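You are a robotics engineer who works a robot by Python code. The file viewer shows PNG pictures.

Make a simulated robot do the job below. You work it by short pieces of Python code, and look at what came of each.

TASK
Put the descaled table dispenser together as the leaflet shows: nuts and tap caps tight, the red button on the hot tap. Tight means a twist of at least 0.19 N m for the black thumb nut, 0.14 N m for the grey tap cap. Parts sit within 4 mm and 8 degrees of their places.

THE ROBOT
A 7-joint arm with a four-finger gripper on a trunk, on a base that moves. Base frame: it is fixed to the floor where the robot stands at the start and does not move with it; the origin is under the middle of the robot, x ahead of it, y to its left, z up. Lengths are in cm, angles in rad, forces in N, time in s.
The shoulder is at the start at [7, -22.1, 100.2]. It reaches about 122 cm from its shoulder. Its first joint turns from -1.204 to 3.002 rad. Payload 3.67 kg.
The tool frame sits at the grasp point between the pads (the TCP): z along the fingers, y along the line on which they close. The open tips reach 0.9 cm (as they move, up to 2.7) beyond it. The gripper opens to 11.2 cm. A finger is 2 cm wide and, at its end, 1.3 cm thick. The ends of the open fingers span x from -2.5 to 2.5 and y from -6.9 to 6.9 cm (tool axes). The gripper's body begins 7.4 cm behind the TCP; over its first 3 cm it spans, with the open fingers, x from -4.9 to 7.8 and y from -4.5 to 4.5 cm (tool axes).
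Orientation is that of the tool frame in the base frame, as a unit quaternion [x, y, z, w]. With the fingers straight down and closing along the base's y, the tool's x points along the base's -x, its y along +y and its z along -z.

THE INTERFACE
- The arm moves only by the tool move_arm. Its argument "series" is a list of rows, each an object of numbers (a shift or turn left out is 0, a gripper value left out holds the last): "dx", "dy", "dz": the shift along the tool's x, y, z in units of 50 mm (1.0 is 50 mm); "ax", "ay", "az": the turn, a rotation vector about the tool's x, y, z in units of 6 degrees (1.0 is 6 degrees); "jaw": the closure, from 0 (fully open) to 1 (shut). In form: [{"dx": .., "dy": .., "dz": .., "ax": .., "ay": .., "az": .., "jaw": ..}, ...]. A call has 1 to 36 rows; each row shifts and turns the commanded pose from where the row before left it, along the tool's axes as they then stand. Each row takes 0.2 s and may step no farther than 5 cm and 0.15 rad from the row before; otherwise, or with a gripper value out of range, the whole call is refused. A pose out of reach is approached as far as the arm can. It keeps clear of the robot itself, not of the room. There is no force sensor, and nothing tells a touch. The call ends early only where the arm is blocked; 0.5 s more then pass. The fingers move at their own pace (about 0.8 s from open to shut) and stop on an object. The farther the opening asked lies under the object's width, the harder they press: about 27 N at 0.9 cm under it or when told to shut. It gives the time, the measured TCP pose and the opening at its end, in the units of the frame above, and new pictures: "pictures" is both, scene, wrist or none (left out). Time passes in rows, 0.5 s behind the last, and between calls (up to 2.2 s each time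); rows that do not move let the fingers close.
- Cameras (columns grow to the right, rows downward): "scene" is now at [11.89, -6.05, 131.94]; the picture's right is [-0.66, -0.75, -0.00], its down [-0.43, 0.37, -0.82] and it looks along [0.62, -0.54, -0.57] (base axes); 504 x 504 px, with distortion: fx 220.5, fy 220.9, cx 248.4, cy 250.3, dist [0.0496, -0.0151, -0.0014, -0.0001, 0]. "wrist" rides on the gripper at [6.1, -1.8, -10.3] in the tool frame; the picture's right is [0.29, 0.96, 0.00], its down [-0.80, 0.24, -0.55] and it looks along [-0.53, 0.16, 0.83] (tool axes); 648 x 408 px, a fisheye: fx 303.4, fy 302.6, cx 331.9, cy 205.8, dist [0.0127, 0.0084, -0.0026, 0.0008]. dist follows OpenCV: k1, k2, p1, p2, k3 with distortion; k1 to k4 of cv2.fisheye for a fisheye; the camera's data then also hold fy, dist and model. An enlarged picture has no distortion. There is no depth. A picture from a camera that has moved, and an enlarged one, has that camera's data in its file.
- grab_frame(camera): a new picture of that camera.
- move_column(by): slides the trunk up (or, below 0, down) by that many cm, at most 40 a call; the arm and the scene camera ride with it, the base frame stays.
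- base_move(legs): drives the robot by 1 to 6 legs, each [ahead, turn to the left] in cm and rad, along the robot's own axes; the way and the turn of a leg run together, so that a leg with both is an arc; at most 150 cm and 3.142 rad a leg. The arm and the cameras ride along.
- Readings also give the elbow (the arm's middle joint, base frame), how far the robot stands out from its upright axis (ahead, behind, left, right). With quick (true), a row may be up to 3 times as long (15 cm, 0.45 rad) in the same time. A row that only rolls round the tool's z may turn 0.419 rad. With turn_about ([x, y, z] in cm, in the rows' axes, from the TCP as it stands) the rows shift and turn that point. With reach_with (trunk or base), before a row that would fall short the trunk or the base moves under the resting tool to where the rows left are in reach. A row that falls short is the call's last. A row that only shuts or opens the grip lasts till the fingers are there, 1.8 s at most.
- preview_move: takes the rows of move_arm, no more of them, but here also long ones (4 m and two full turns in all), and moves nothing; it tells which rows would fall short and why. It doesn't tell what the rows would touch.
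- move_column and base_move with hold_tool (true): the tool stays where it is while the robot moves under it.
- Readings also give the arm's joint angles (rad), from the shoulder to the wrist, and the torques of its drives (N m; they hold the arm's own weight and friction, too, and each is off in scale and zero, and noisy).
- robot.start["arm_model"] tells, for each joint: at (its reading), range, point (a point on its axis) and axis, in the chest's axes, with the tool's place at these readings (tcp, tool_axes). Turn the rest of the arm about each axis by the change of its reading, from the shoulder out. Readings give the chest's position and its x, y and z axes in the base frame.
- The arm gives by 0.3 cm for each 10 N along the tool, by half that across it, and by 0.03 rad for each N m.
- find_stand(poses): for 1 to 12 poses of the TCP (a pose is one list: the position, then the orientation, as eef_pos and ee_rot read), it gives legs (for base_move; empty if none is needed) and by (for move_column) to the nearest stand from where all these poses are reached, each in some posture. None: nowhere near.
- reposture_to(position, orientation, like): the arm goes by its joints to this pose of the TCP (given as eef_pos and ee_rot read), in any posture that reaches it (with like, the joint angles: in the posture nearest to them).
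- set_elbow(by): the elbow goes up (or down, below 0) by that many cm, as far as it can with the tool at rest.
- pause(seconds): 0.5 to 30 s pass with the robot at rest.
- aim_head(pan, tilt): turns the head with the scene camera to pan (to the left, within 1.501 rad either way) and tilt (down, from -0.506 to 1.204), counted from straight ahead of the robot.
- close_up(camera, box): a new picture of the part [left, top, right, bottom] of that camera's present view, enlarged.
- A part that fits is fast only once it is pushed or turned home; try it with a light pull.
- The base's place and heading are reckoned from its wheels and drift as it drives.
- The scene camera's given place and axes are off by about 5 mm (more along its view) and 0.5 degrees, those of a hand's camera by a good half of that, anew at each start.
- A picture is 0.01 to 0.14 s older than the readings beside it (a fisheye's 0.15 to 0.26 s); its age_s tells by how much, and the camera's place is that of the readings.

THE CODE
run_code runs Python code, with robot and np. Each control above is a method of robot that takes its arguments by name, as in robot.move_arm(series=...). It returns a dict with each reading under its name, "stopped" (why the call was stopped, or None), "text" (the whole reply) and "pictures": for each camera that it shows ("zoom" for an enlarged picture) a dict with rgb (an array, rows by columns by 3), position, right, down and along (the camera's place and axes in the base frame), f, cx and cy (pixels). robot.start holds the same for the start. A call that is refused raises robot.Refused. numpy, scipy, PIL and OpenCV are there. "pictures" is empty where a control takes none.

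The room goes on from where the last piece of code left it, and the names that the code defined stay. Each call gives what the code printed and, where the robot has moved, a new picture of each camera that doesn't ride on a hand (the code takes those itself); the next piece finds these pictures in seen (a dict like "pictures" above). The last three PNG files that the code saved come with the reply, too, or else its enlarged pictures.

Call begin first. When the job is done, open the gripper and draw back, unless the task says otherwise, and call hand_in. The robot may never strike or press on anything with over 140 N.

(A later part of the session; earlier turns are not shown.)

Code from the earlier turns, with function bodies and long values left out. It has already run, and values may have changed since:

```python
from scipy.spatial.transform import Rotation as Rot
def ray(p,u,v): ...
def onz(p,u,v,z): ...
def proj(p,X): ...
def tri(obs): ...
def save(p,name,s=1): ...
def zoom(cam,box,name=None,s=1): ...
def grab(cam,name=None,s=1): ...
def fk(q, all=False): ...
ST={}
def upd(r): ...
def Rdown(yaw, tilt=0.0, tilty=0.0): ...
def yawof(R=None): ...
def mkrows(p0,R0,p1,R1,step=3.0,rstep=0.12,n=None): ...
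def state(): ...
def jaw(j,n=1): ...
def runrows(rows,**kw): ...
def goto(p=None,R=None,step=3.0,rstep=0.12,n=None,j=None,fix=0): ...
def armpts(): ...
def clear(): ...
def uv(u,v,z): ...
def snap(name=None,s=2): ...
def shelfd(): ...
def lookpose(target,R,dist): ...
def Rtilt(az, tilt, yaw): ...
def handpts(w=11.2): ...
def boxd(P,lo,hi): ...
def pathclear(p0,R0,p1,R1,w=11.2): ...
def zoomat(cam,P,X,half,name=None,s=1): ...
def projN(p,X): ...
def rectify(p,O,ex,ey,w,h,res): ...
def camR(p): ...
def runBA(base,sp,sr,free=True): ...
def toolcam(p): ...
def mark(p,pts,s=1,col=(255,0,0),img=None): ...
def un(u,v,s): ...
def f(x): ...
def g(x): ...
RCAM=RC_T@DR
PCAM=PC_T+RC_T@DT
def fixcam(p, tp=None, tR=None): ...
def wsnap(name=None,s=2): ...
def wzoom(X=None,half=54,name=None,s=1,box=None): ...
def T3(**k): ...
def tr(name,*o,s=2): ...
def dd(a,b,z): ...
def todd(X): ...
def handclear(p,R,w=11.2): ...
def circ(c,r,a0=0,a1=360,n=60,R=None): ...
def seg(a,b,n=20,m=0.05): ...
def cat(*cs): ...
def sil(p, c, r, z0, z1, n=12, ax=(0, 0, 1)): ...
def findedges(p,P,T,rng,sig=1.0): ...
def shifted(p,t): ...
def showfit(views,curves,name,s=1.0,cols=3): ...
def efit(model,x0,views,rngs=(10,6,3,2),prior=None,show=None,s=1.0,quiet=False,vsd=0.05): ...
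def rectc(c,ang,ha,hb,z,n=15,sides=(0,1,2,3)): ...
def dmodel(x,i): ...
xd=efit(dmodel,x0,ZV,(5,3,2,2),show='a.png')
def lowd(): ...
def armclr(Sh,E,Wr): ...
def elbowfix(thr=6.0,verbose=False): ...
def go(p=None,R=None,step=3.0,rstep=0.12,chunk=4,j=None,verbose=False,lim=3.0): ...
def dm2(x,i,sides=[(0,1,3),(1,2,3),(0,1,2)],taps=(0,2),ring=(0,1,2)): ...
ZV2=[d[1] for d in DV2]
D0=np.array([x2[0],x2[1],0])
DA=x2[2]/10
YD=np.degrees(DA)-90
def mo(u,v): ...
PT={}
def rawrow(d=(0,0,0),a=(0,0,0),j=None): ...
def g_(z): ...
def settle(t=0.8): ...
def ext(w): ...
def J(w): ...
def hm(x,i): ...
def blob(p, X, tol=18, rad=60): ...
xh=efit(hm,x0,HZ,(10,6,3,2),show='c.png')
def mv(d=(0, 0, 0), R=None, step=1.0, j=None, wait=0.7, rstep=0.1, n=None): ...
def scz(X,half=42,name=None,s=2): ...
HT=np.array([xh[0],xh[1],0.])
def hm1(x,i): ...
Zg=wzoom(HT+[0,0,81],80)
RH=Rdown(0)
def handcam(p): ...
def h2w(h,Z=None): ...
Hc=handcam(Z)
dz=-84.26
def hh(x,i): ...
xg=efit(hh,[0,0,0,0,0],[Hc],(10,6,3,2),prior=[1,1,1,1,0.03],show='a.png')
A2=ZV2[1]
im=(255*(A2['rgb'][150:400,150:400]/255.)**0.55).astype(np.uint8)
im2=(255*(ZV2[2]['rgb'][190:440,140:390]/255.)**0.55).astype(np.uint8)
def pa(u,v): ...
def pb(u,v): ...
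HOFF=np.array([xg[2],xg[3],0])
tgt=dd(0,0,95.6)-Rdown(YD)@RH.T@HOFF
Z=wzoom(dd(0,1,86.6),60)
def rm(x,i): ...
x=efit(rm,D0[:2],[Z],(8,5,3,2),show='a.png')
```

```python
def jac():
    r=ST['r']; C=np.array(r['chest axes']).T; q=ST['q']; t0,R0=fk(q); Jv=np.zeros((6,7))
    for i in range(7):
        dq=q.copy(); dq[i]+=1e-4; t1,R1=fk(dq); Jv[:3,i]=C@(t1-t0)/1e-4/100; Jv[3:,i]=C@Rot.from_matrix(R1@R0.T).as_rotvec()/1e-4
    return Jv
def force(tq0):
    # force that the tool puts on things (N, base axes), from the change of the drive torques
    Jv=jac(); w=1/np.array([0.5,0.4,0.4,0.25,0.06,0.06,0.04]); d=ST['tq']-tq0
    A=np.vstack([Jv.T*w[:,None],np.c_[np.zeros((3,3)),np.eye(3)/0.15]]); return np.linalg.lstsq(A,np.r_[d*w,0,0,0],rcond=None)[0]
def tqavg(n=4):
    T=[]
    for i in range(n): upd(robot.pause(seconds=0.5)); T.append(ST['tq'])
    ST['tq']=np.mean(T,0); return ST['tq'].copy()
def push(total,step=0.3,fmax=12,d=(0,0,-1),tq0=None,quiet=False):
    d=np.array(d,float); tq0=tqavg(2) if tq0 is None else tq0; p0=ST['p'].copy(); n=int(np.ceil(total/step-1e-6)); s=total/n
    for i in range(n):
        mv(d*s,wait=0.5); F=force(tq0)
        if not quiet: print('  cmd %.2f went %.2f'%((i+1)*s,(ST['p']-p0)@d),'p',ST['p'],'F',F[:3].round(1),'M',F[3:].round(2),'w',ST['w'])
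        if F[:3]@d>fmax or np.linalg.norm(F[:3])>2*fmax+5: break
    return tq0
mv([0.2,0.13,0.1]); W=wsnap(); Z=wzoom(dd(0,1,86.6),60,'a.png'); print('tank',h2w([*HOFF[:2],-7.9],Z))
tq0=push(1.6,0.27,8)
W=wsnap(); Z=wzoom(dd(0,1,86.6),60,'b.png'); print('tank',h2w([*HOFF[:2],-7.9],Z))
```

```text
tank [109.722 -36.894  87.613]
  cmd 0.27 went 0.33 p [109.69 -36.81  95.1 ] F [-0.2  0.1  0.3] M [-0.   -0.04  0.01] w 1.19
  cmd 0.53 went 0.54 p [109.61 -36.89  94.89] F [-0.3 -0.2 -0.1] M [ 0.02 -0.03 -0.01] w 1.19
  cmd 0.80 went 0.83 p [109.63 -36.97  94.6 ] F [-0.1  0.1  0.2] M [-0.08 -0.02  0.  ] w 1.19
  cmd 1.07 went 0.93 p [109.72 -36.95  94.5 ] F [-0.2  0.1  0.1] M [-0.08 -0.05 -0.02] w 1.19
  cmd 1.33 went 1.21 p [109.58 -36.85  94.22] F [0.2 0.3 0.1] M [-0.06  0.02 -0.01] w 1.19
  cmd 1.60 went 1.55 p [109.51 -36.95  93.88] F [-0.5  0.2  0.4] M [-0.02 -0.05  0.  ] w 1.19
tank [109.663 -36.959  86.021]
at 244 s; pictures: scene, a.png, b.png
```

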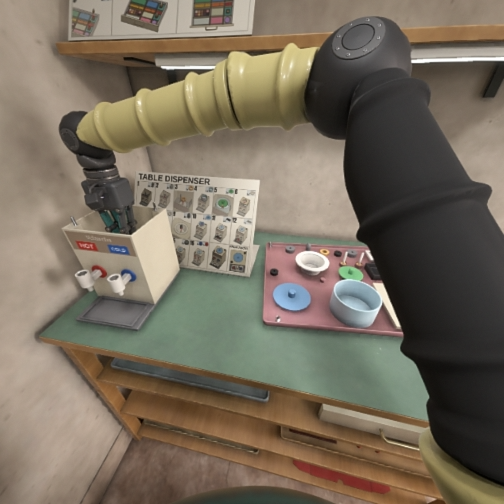

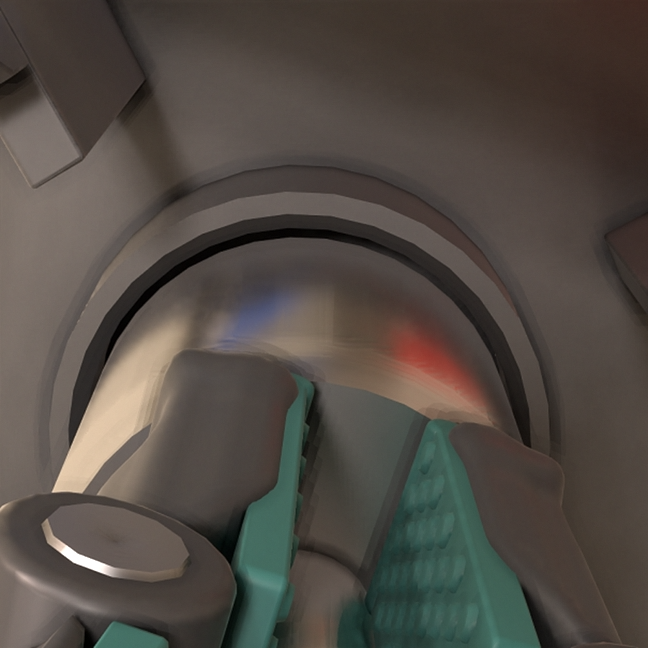

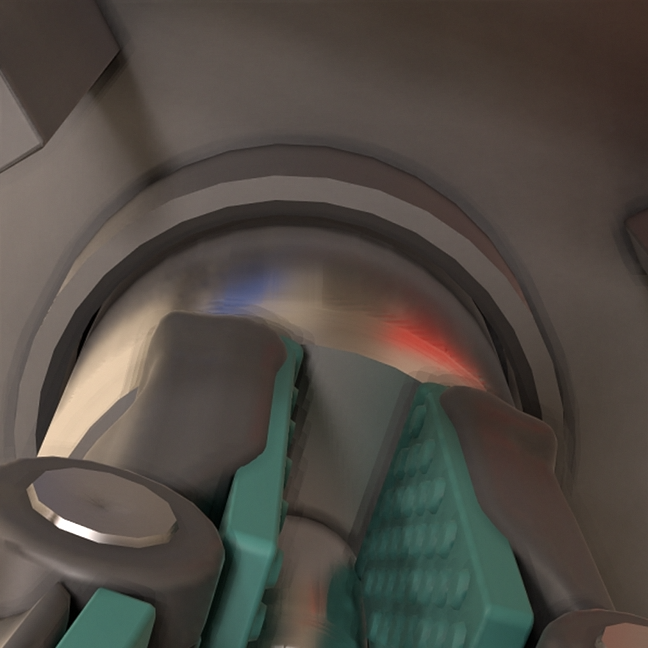

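```python
push(1.2,0.2,5,tq0=tq0)
W=wsnap(); Z=wzoom(dd(0,1,86.6),60,'b.png'); print('tank',h2w([*HOFF[:2],-7.9],Z))
settle(1.5); print(force(tq0),ST['p']); mv((0,0,0)); print(force(tq0),ST['p'])
```

```text
cmd 0.20 went 0.12 p [109.76 -36.91  93.76] F [-0.3  0.1 -0.8] M [ 0.01 -0.03  0.  ] w 1.19
  cmd 0.40 went 0.12 p [109.73 -36.87  93.76] F [ 0.6 -0.6 -5.8] M [-0.08 -0.   -0.03] w 1.19
tank [109.714 -36.958  85.813]
[ 0.417 -0.54  -5.647 -0.074 -0.042  0.003] [109.73 -36.88  93.76]
[ 0.522 -0.563 -5.75  -0.042 -0.004  0.011] [109.73 -36.88  93.76]
at 249 s; pictures: scene, b.png
```

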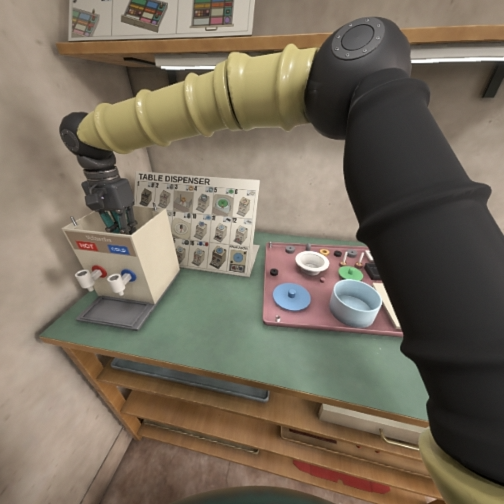

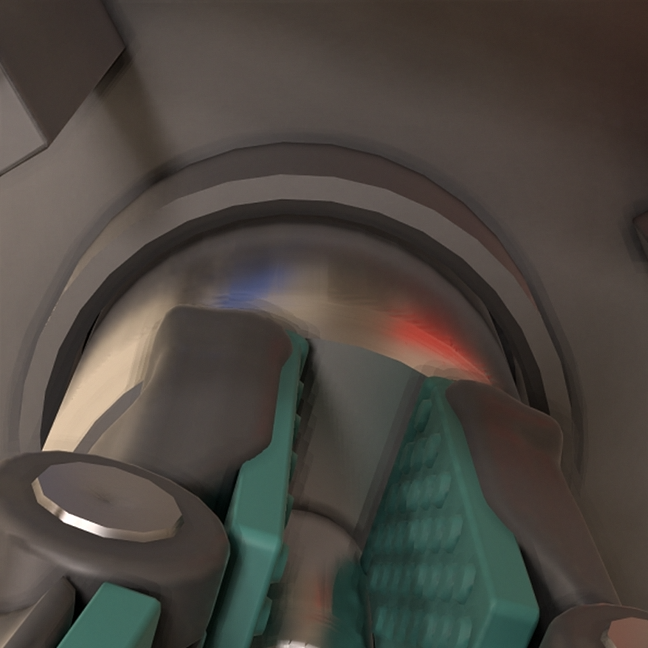

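```python
push(0.3,0.15,14,tq0=tq0)
mv([0,0,0.45]); print(force(tq0),ST['p'])
jaw(J(3.2)); settle(0.5)
mv([0,0,4]); W=wsnap(); Z1=wzoom(dd(0,0,90.5),70)
def hs(x,i,vs=None):
    p=vs[i]; dz=x[2]; c=[x[0],x[1]]; az=np.degrees(np.arctan2(p['position'][1]-x[1],p['position'][0]-x[0]))
    return cat(circ([*c,xh[2]+dz],xh[3],n=24),circ([*c,xh[4]+dz],xh[5],az-70,az+70,n=30),circ([*c,xh[4]+dz],xh[6],az-80,az+80,n=14))
go(dd(0,0,104)); go(dd(-3,-3,105),Rdown(-50),j=J(7)); settle(); W=wsnap('b.png'); Z2=wzoom(dd(0,0,90.5),70)
vs=[Z1,Z2]; xs=efit(lambda x,i:hs(x,i,vs),[109.7,-36.92,9.5],vs,(12,6,3,2),show='a.png'); print(todd(xs))
```

```text
cmd 0.15 went 0.00 p [109.72 -36.88  93.76] F [-0.1  0.2 -7.7] M [-0.07 -0.03 -0.02] w 1.19
  cmd 0.30 went 0.04 p [109.57 -36.85  93.72] F [  1.1   2.9 -12.1] M [-0.07 -0.03 -0.03] w 1.19
[-0.113  0.518 -1.578 -0.074  0.054  0.012] [109.62 -36.74  93.87]
fit [109.676 -36.851   9.496] n 129 med|r| 0.18 inl 0.95 vshift 0.019
[-0.067  0.005  9.496]
at 258 s; pictures: scene, b.png, a.png
```

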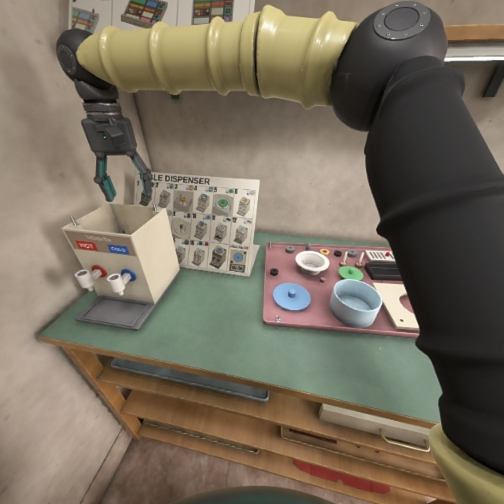

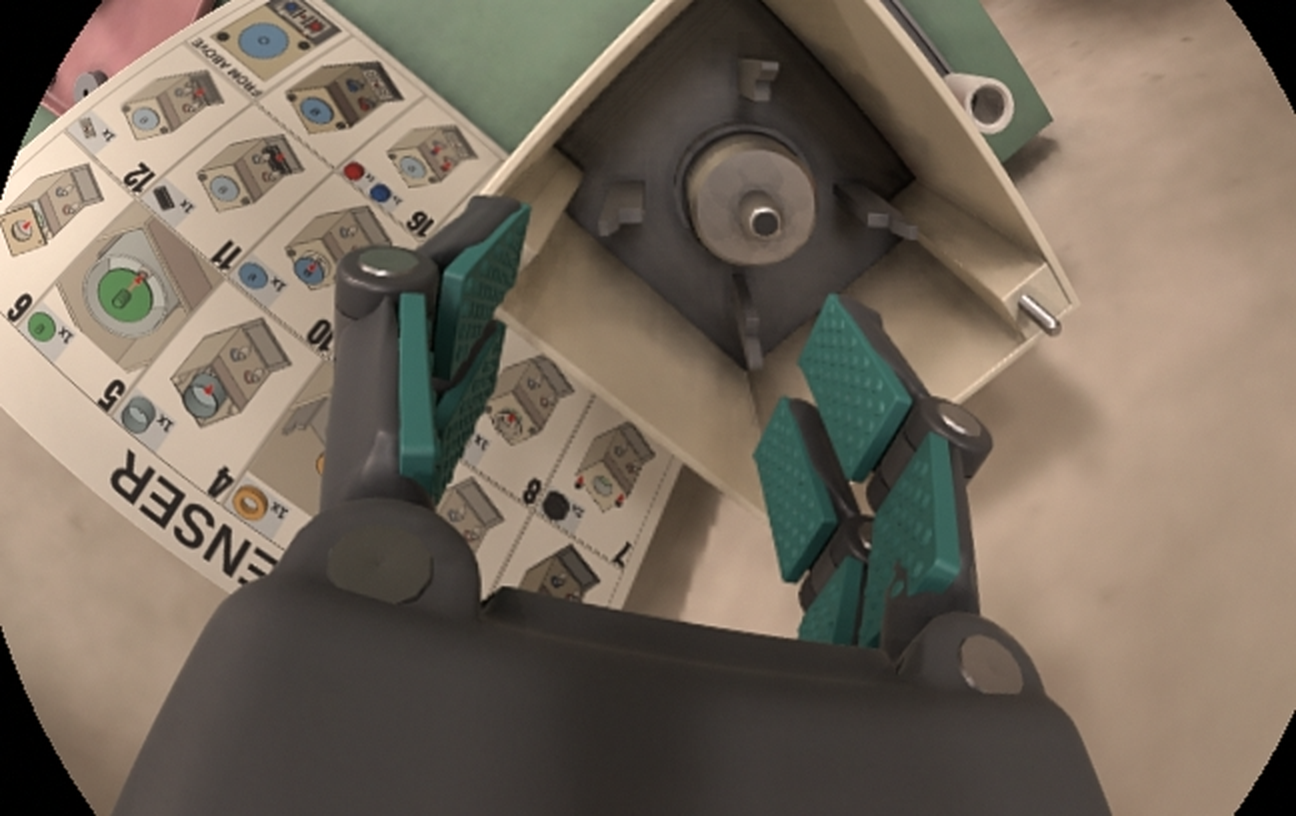

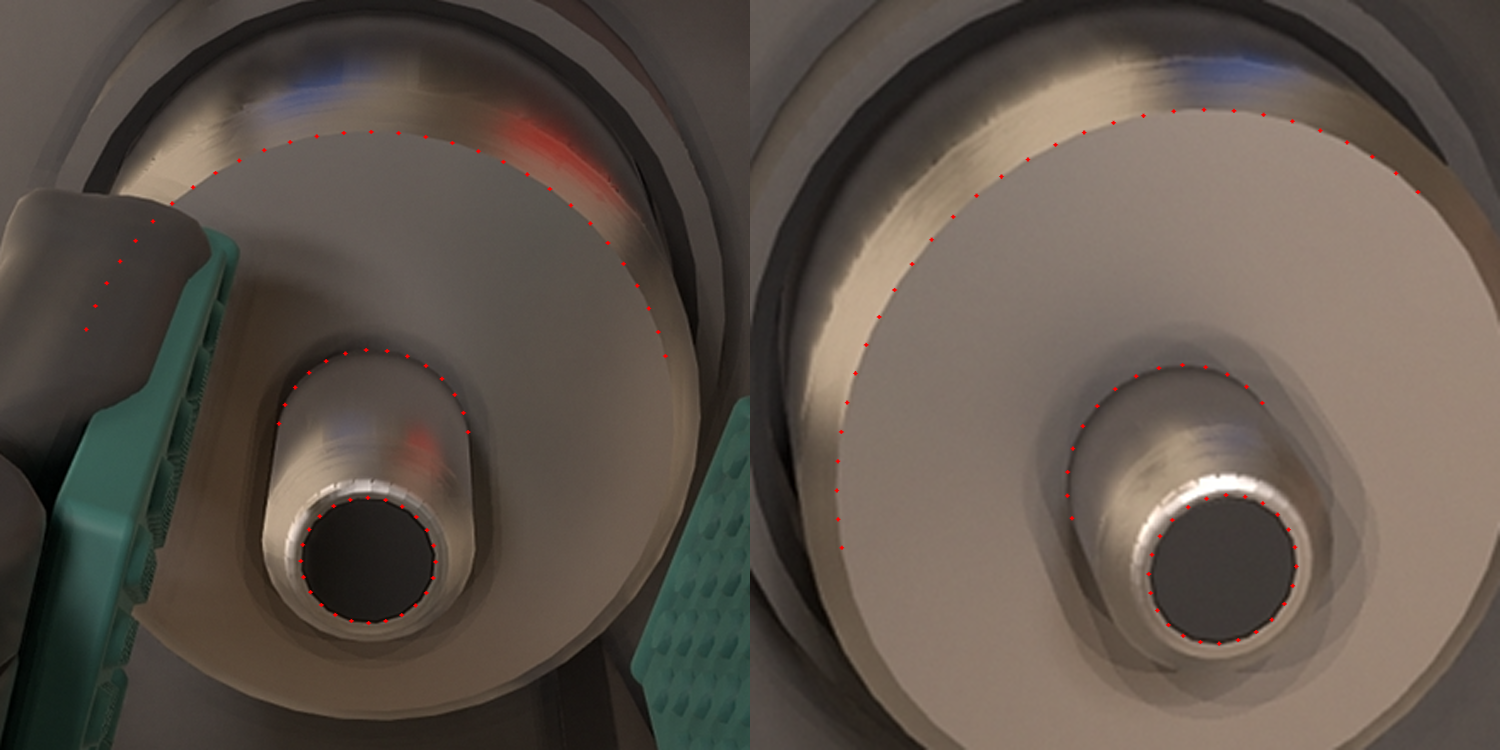

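```python
SPOUT=np.array([xs[0],xs[1],0])
def to_tray(p,R,j=None,zc=106):
    go(uv(80,-54,zc),j=j); go(uv(60,-62,max(97,p[2])),R); return go(p,R)
def to_disp(p,R,zc=None):
    zc=p[2] if zc is None else zc
    go(uv(60,-62,max(96,ST['p'][2]))); go(uv(78,-54,zc),R); return go(p,R)
def azc(p,c): return np.degrees(np.arctan2(p['position'][1]-c[1],p['position'][0]-c[0]))
def twoviews(X,yaw=-72,z=88,half=54,j=None,d=4.0):
    vs=[]
    for s_,back in((1,-1),(-1,4)):
        R=Rdown(yaw); p=np.array([X[0],X[1],z])+R[:,1]*(1.7+s_*d*0.5)+R[:,0]*back
        go(p,R,j=j); settle(); W=wsnap(); vs.append(wzoom(X,half)); vs[-1]['W']=W
    return vs
to_tray(np.r_[PT['ring'][:2],90],Rdown(-72),j=0)
RV=twoviews(PT['ring']+[0,0.5,0],half=90,z=87)
save(np.hstack([v['rgb'] for v in RV]),'a.png',1.15)
```

```text
at 269 s; pictures: scene, a.png
```

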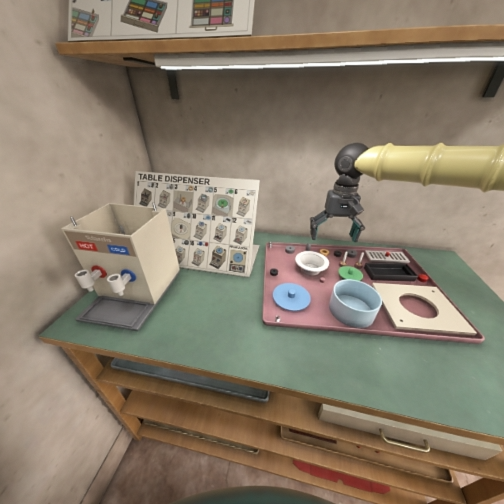

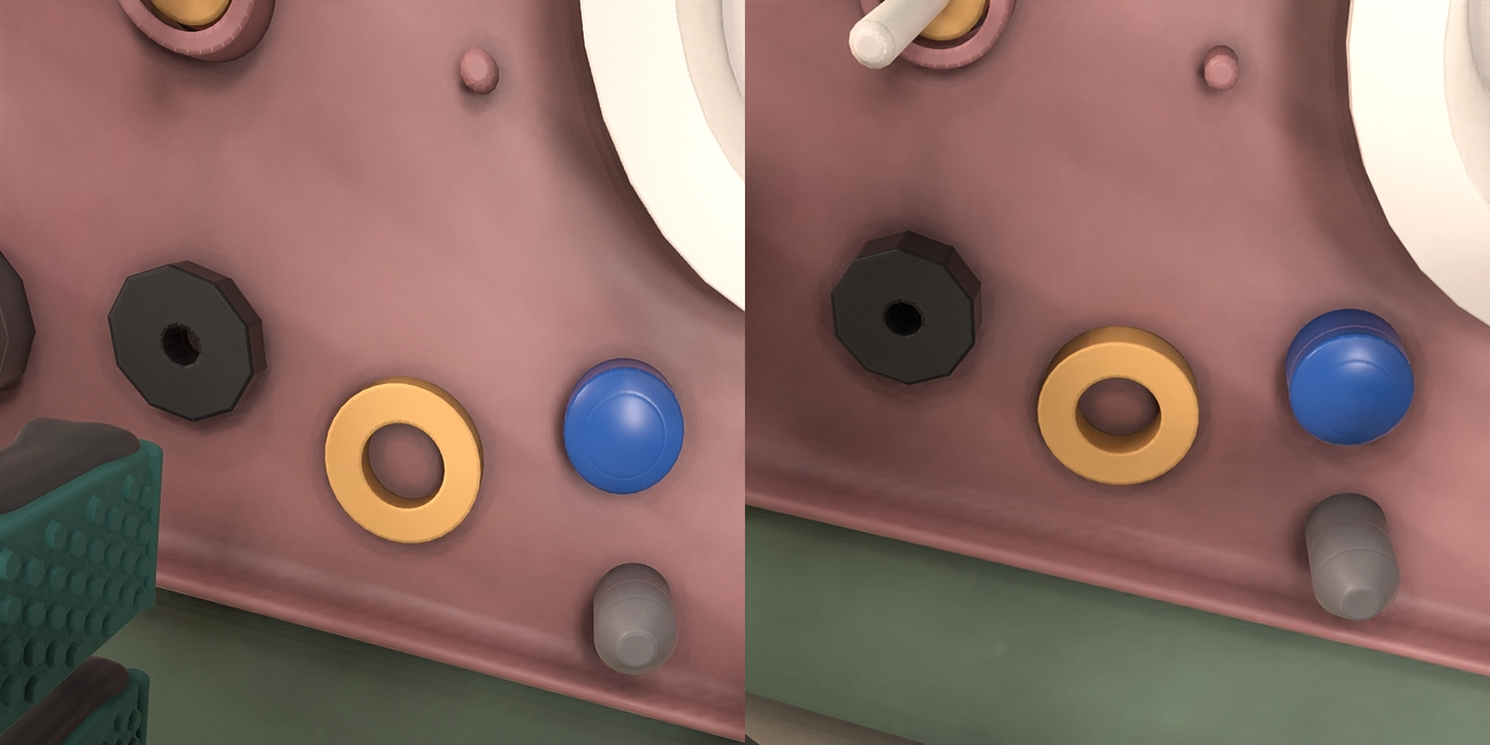

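```python
def tr2(vs,a,b,s=1.15,name=''):
    X,r=tri([(vs[0],*un(*a,s)),(vs[1],*un(b[0]-648*s,b[1],s))]); print(name,X,r); return X
FLOOR=76.36
Xr=tr2(RV,(402,463),(1118,413),name='ring'); Xn=tr2(RV,(181,344),(903,317),name='nut'); Xb=tr2(RV,(624,435),(1351,393),name='blue'); Xp=tr2(RV,(636,648),(1359,601),name='probe'); tr2(RV,(478,72),(1220,69),name='peg')
def ringm(x,i,vs):
    az=azc(vs[i],x); return cat(circ(x[:3],x[3],n=50),circ(x[:3],x[4],n=36),circ([x[0],x[1],x[5]],x[3],az-50,az+50,n=16))
xr=efit(lambda x,i:ringm(x,i,RV),[*Xr,1.6,0.85,76.36],RV,(6,4,2,2),show='a.png')
for u,v in[(230,608),(700,730)]: X=onz(RV[0],*un(u,v,1.15),77.3); print('rim outer',X)
for u,v in[(760-745,509),(1480-745,674)]: X=onz(RV[1],*un(u,v,1.15),77.3); print('rim outer',X)
print(np.linalg.norm(onz(RV[1],*un(1288-745,385,1.15),77.2)-onz(RV[1],*un(1413-745,385,1.15),77.2))/2)
```

```text
ring [ 61.581 -75.58   77.173] [0.05 0.05]
nut [ 57.131 -75.898  77.766] [0.045 0.045]
blue [ 64.954 -72.464  77.486] [0.031 0.031]
probe [ 67.485 -75.54   78.897] [0.036 0.036]
peg [ 59.472 -69.213  76.854] [0.038 0.038]
fit [ 61.622 -75.626  77.182   1.593   0.853  76.377] n 204 med|r| 0.09 inl 0.99 vshift 0.034
rim outer [ 59.935 -80.559  77.3  ]
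rim outer [ 70.479 -76.917  77.3  ]
rim outer [ 56.726 -81.615  77.3  ]
rim outer [ 72.091 -76.354  77.3  ]
1.220306983829707
at 269 s; pictures: a.png
```

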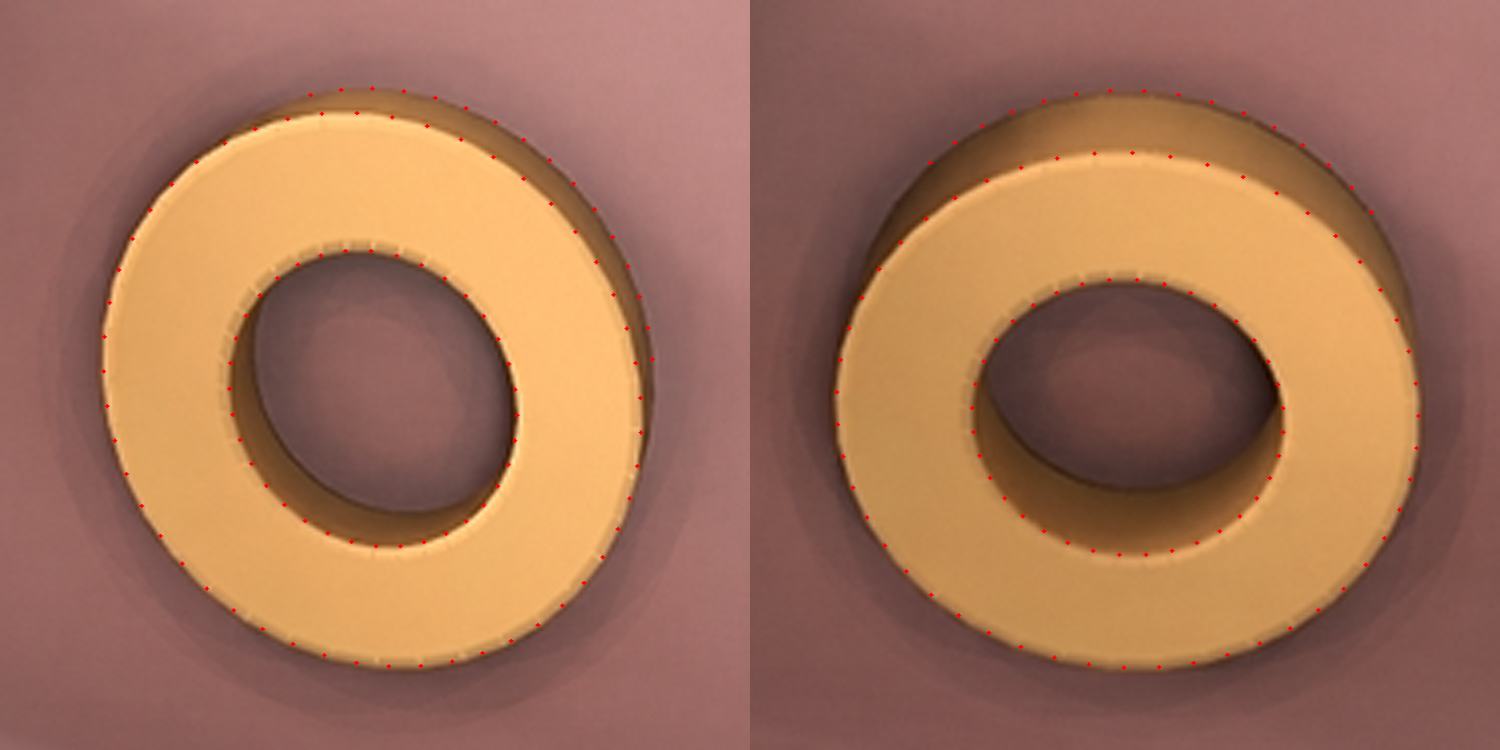

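```python
def hov(X,z,R,j=None):
    return go(np.array([X[0],X[1],z]),R,j=j)
def centre(model,x0,X,z=None,R=None,half=60,tol=0.05,it=3,show='a.png',rngs=(10,6,3,2),off=(0,0,0)):
    # bring the hand point off over the fitted centre; returns the last fit
    x=np.array(x0[:2],float)
    for k in range(it+1):
        W=wsnap(); Z=wzoom(X,half)
        x=efit(lambda y,i:model(y,Z),x,[Z],rngs,show=show,quiet=False)
        hp=h2w(off,Z); e=np.r_[x-hp[:2],0 if z is None else z-Z['TP'][2]]
        print('   err',e,'TP',Z['TP'],'tilt',Z['TR'][:2,2]*1000)
        if (np.linalg.norm(e[:2])<tol and abs(e[2])<0.12) or k==it: break
        mv(e,R if abs(e[2])>0.5 else None)
    ST['Z']=Z
    return x
Rr=Rdown(19)
hov(xr,86,Rr,j=J(3.8)); hov(xr,82,Rr); settle()
def ring1(y,p): return ringm([y[0],y[1],*xr[2:]],0,[p])
x=centre(ring1,xr,xr[:3],R=Rr,it=1)
tq0=tqavg(2); mv([0,0,79.8-ST['Z']['TP'][2]]); print(force(tq0))
x=centre(ring1,x,xr[:3],R=Rr,it=2); save(ST['W'],'b.png',2); print(force(tq0))
```

```text
fit [ 61.604 -75.551] n 102 med|r| 0.61 inl 0.71 
   err [ 0.162 -0.044  0.   ] TP [ 61.442 -75.508  82.009] tilt [ 4.097 -0.178]
fit [ 61.642 -75.504] n 102 med|r| 0.49 inl 0.83 
   err [-0.002 -0.05   0.   ] TP [ 61.643 -75.454  82.017] tilt [ 3.952 -0.652]
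[-0.399  0.348  0.131 -0.107 -0.111  0.011]
fit [ 61.573 -75.528] n 91 med|r| 0.94 inl 0.42 
   err [-0.175  0.044  0.   ] TP [ 61.748 -75.572  79.82 ] tilt [ 3.52  -0.521]
fit [ 61.604 -75.613] n 102 med|r| 0.70 inl 0.58 
   err [0.02  0.005 0.   ] TP [ 61.584 -75.619  79.81 ] tilt [ 3.385 -0.426]
[-0.088  0.134 -0.053 -0.048 -0.002 -0.008]
at 281 s; pictures: scene, a.png, b.png
```

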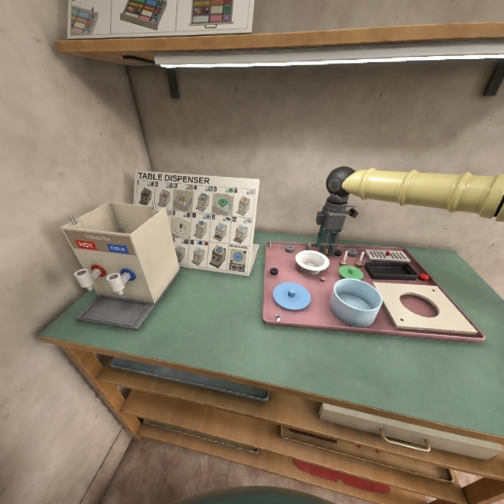

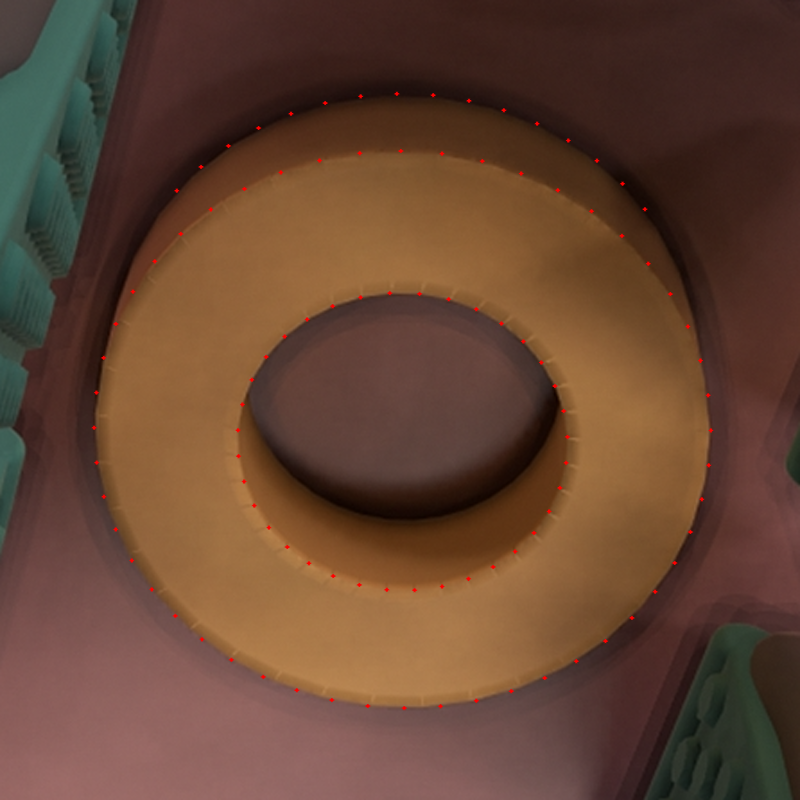

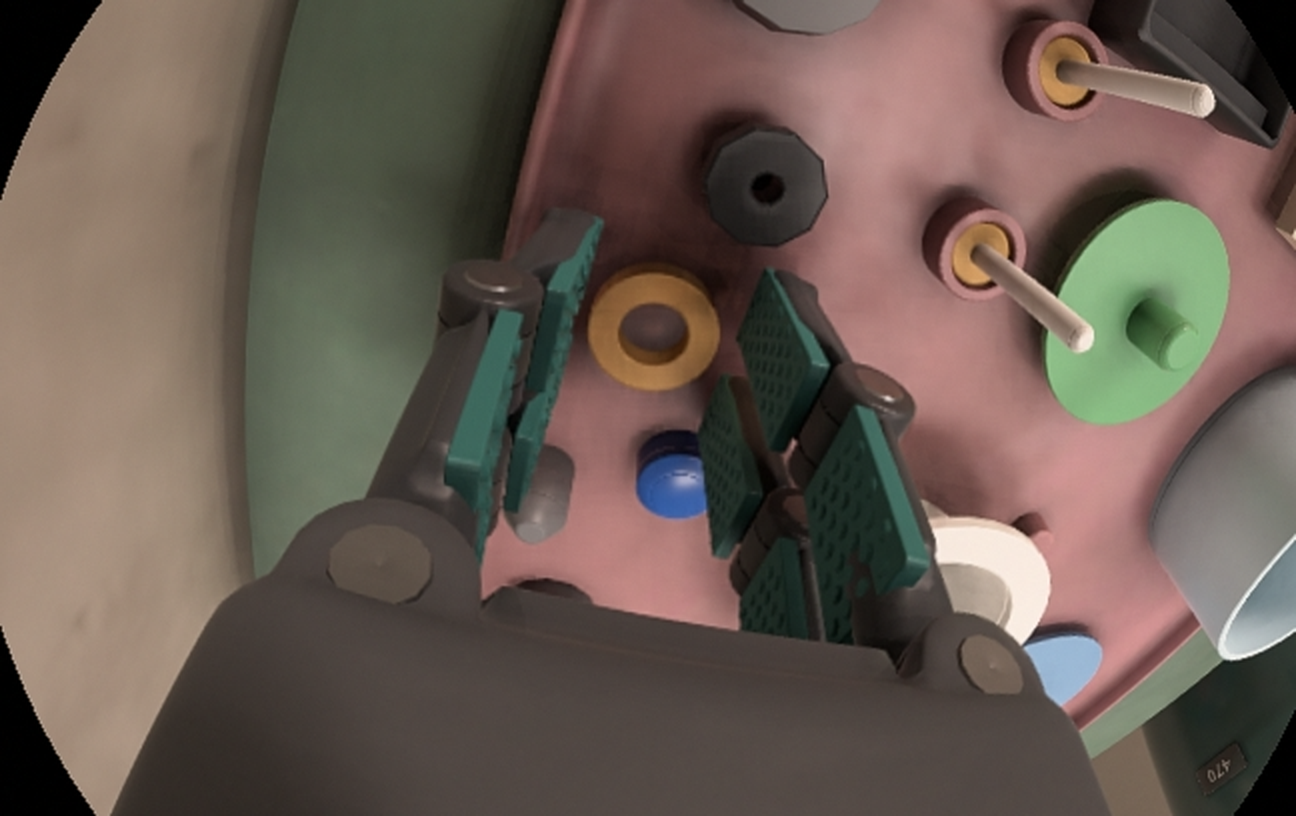

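```python
push(1.05,0.15,1.5,tq0=tq0); zt=ST['p'][2]; print('touch',zt)
mv([0,0,0.2]); print(force(tq0),ST['p'])
jaw(J(3.1)); jaw(1); settle(); print(force(tq0),ST['p'],ST['w'])
W=wsnap(); zg=W['TP'][2]; print(W['TP'])
mv([0,0,3]); W=wsnap(); Z=wzoom(h2w([0,0,-2]),60); Hc=handcam(Z)
def ringh(x,i): return cat(circ(x[:3],xr[3],-50,50,n=20),circ(x[:3],xr[3],130,230,n=20),circ(x[:3],xr[4],n=36))
xg=efit(ringh,[0,0,xr[2]-zg],[Hc],(10,6,3,2),prior=[1,1,0.03],show='a.png'); print(ST['w'])
```

```text
cmd 0.15 went 0.14 p [ 61.44 -75.61  79.7 ] F [-0.6  0.5  0.3] M [-0.09 -0.09  0.  ] w 3.81
  cmd 0.30 went 0.16 p [ 61.55 -75.54  79.68] F [-0.3  0.4 -0.2] M [-0.09 -0.08  0.01] w 3.81
  cmd 0.45 went 0.44 p [ 61.66 -75.49  79.4 ] F [-0.7  0.4  0.2] M [-0.1  -0.14  0.  ] w 3.81
  cmd 0.60 went 0.51 p [ 61.46 -75.52  79.33] F [ 0.1  0.1 -0.1] M [-0.03  0.01  0.01] w 3.81
  cmd 0.75 went 0.57 p [ 61.49 -75.53  79.27] F [-0.1  0.2 -3.1] M [ 0.03 -0.06 -0.03] w 3.81
touch 79.27
[-0.263  0.416 -0.321 -0.088 -0.053 -0.007] [ 61.51 -75.53  79.21]
[-0.525  0.389 -0.117 -0.05  -0.082  0.02 ] [ 61.5  -75.43  79.31] 2.85
[ 61.541 -75.471  79.266]
fit [ 0.107  0.041 -2.16 ] n 70 med|r| 0.33 inl 0.83 
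2.85
at 291 s; pictures: scene, a.png
```

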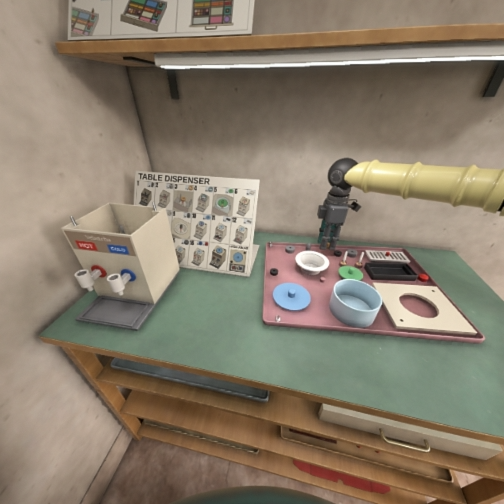

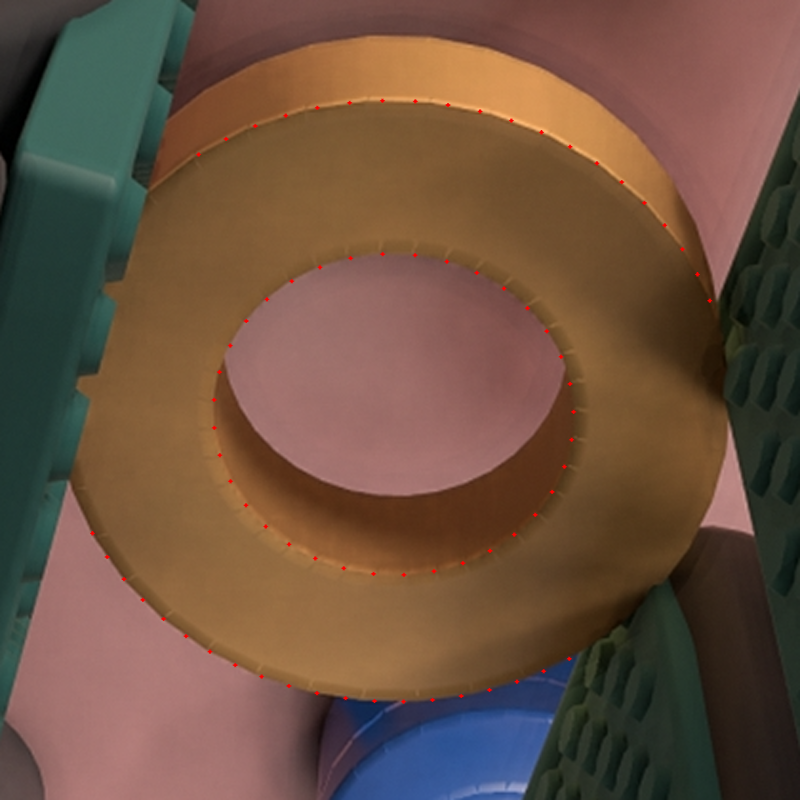

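```python
OFF=np.array([xg[0],xg[1],xg[2]-0.8]); RD=Rdown(YD)
go(ST['p']+[0,0,8]); to_disp(dd(0,0,105),RD)
go(SPOUT+[0,0,98.5]-RD@RH.T@np.r_[OFF[:2],0],RD,step=2); settle()
W=wsnap(); Z=wzoom(SPOUT+[0,0,93.5],70,'b.png',1.4)
Hc=handcam(Z); xg=efit(ringh,xg,[Hc],(10,6,3,2),prior=[1,1,0.03])
def spm(y,p):
    az=azc(p,y); return cat(circ([y[0],y[1],xh[4]+xs[2]],xh[5],az-25,az+60,n=30),circ([y[0],y[1],xh[4]+xs[2]],xh[6],az-80,az+80,n=20))
x=centre(spm,SPOUT,SPOUT+[0,0,93],R=RD,it=0,off=OFF,half=70)
```

```text
fit [ 0.112  0.039 -2.168] n 75 med|r| 0.30 inl 0.91 
fit [109.716 -36.864] n 38 med|r| 0.19 inl 0.89 
   err [-0.033 -0.189  0.   ] TP [109.68  -36.571  98.448] tilt [ 1.711 -3.091]
at 304 s; pictures: scene, b.png, a.png
```

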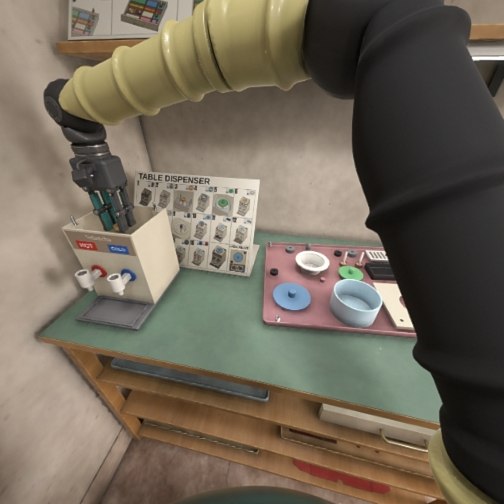

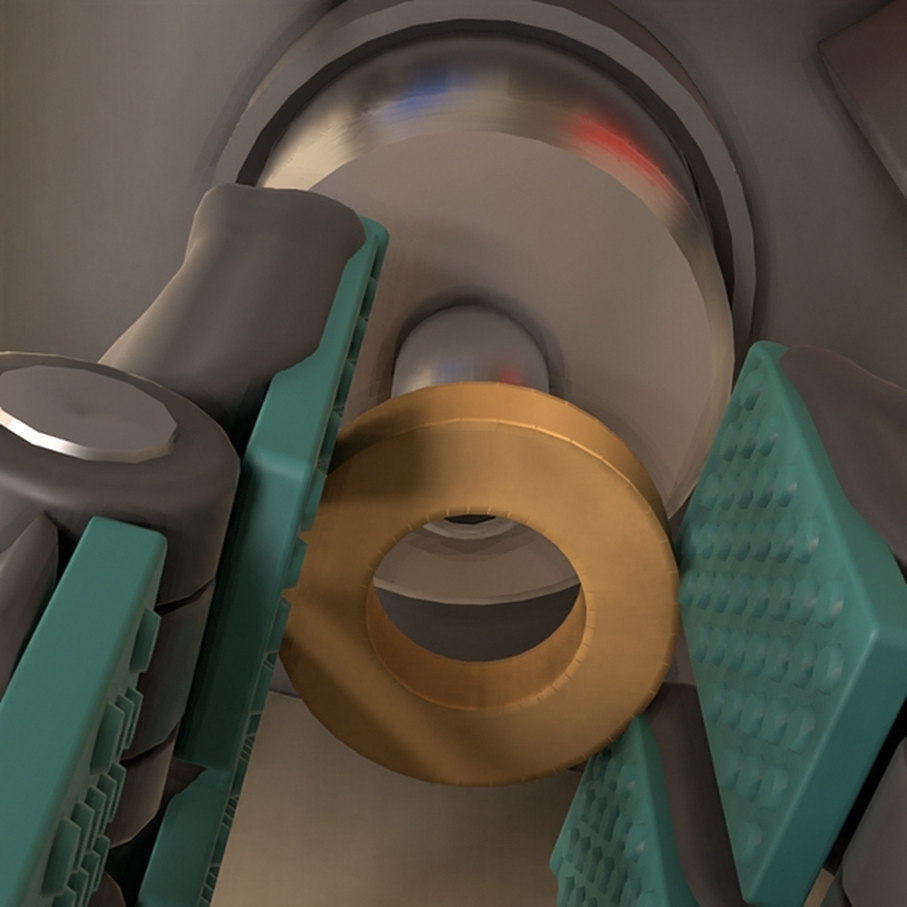

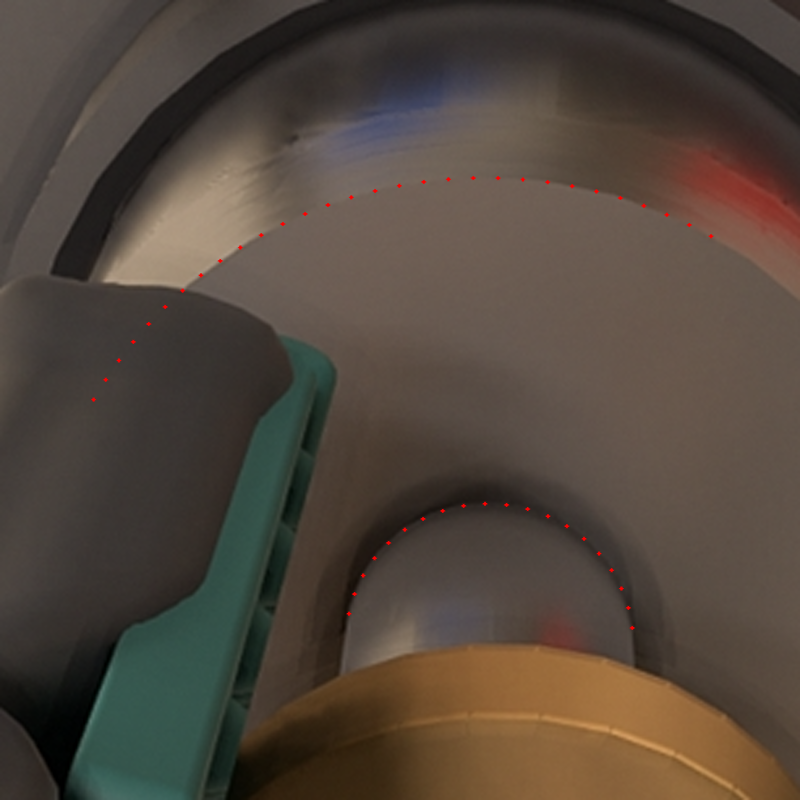

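```python
def spm(y,p):
    az=azc(p,y); return cat(circ([y[0],y[1],xh[4]+xs[2]],xh[5],az-70,az+20,n=30),circ([y[0],y[1],xh[2]+xs[2]],xh[3],az+90,az+270,n=24))
mv([-0.03,-0.19,96.5-ST['Z']['TP'][2]])
x=centre(spm,x,SPOUT+[0,0,93],it=3,off=OFF,half=70,tol=0.04); save(ST['Z'],'b.png',1.4)
tq0=push(2.4,0.3,5)
W=wsnap(); Z=wzoom(SPOUT+[0,0,91.5],70,'c.png',1.4); print(h2w(OFF,Z))
```

```text
fit [109.583 -36.808] n 53 med|r| 0.37 inl 0.89 
   err [0.03  0.051 0.   ] TP [109.49  -36.759  96.502] tilt [-0.171 -1.608]
fit [109.585 -36.804] n 53 med|r| 0.37 inl 0.89 
   err [0.027 0.05  0.   ] TP [109.495 -36.755  96.498] tilt [-0.14  -1.646]
fit [109.642 -36.759] n 52 med|r| 0.35 inl 0.94 
   err [-0.033 -0.058  0.   ] TP [109.609 -36.599  96.563] tilt [ 0.277 -2.374]
fit [109.643 -36.746] n 52 med|r| 0.28 inl 0.96 
   err [-0.036 -0.026  0.   ] TP [109.614 -36.619  96.538] tilt [ 0.246 -2.356]
  cmd 0.30 went 0.27 p [109.67 -36.73  96.28] F [-0.1 -0.  -0.1] M [-0.03  0.04  0.02] w 2.85
  cmd 0.60 went 0.44 p [109.62 -36.7   96.11] F [-0.3 -0.1  0.2] M [-0.   -0.03 -0.  ] w 2.85
  cmd 0.90 went 0.91 p [109.61 -36.8   95.64] F [-0.3  0.1  0.1] M [-0.04 -0.03  0.01] w 2.85
  cmd 1.20 went 1.06 p [109.61 -36.84  95.49] F [ 0.1 -0.   0.1] M [-0.03  0.07  0.01] w 2.85
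  cmd 1.50 went 1.23 p [109.65 -36.86  95.32] F [-0.1  0.2 -0. ] M [-0.11 -0.    0.01] w 2.85
  cmd 1.80 went 1.78 p [109.53 -36.89  94.77] F [-0.4 -0.1 -0.1] M [-0.02 -0.05  0.02] w 2.85
  cmd 2.10 went 2.00 p [109.63 -36.8   94.55] F [-0.2  0.  -0.1] M [-0.04 -0.05  0.02] w 2.85
  cmd 2.40 went 2.36 p [109.65 -36.63  94.19] F [-0.3 -0.1  0.1] M [-0.02 -0.01  0.  ] w 2.85
[109.708 -36.734  91.273]
at 318 s; pictures: scene, a.png, b.png, c.png
```

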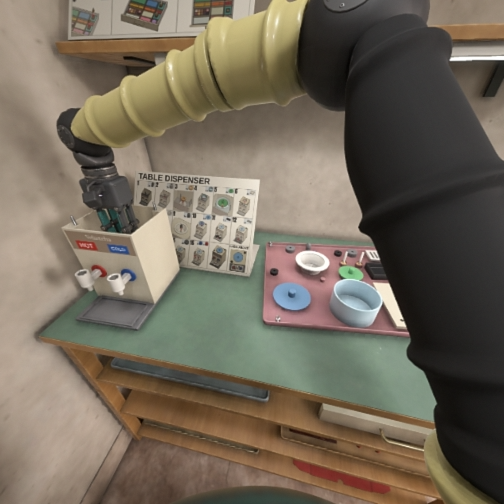

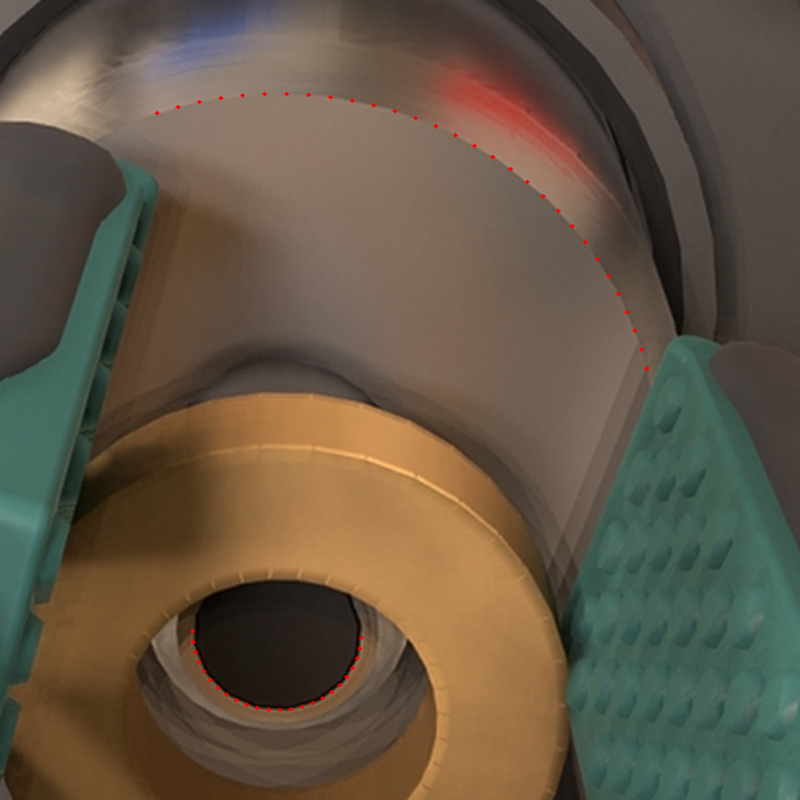

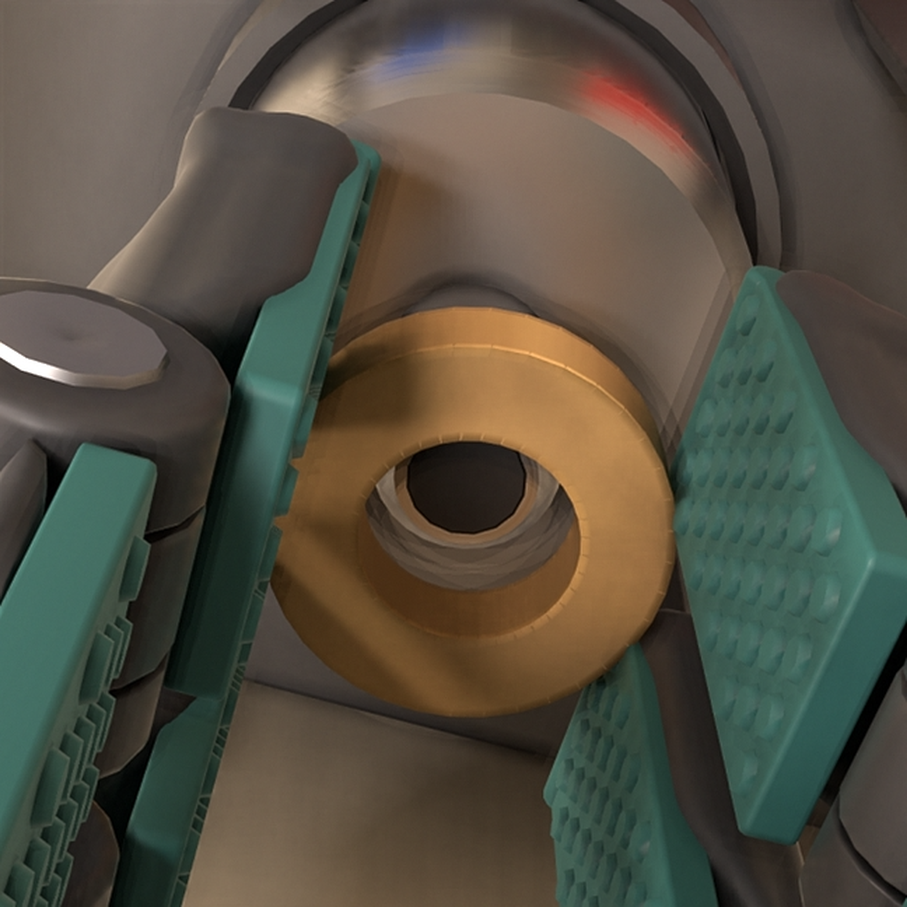

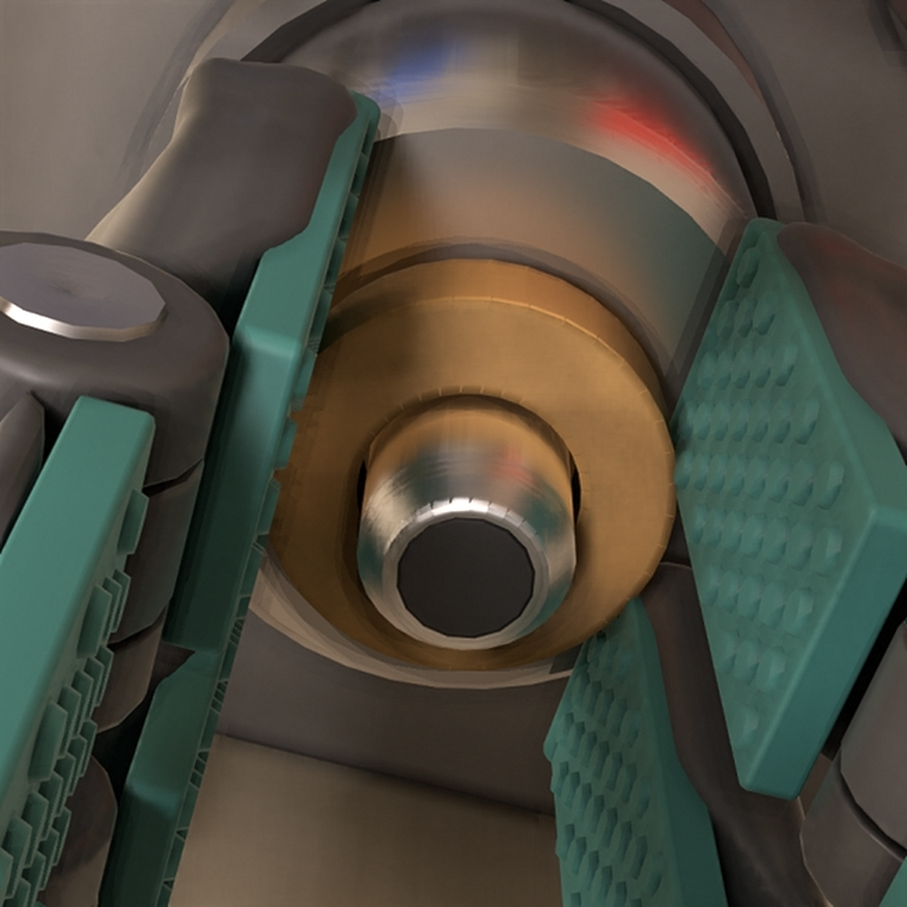

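```python
push(0.9,0.15,9,tq0=tq0)
mv([0,0,0.25]); print(force(tq0)); jaw(J(4.0)); settle(0.5); mv([0,0,4.5]); W=wsnap(); Z=wzoom(SPOUT+[0,0,91.5],70)
x=efit(lambda x,i:cat(circ(x[:3],xr[3],azc(Z,x)-120,azc(Z,x)+120,n=50),circ([x[0],x[1],x[2]-0.8],xr[3],azc(Z,x)-50,azc(Z,x)+50,n=16)),[*SPOUT[:2],91.7],[Z],(8,5,3,2),prior=[.1,.1,.1],show='a.png')
go(dd(0,0,105)); 
CT=PT['coldhole'].copy()
to_tray(np.r_[CT[:2],97],Rdown(-72),j=0)
CV=twoviews(CT+[0,0,3],half=130,z=95,d=5)
save(np.hstack([v['rgb'] for v in CV]),'b.png',1.15)
scz(CT+[0,0,3],name='c.png');
```

```text
cmd 0.15 went 0.17 p [109.67 -36.74  94.02] F [-0.1  0.4 -0. ] M [-0.1   0.01  0.02] w 2.85
  cmd 0.30 went 0.25 p [109.69 -36.78  93.94] F [-0.3  0.   0.2] M [-0.04 -0.05  0.01] w 2.85
  cmd 0.45 went 0.40 p [109.58 -36.74  93.79] F [-0.7  0.2 -0.7] M [-0.06 -0.06  0.01] w 2.85
  cmd 0.60 went 0.40 p [109.57 -36.74  93.79] F [-0.2  0.  -4.8] M [-0.11  0.01  0.02] w 2.85
  cmd 0.75 went 0.40 p [109.57 -36.74  93.79] F [-0.5  0.1 -8.8] M [-0.1   0.02  0.01] w 2.85
  cmd 0.90 went 0.40 p [109.57 -36.74  93.79] F [ -0.4   0.1 -10.9] M [-0.13  0.03 -0.  ] w 2.85
[-1.784  1.945 -6.805 -0.035  0.033  0.024]
fit [109.716 -36.873  91.651] n 65 med|r| 0.22 inl 0.95
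at 340 s; pictures: scene, a.png, b.png, c.png
```

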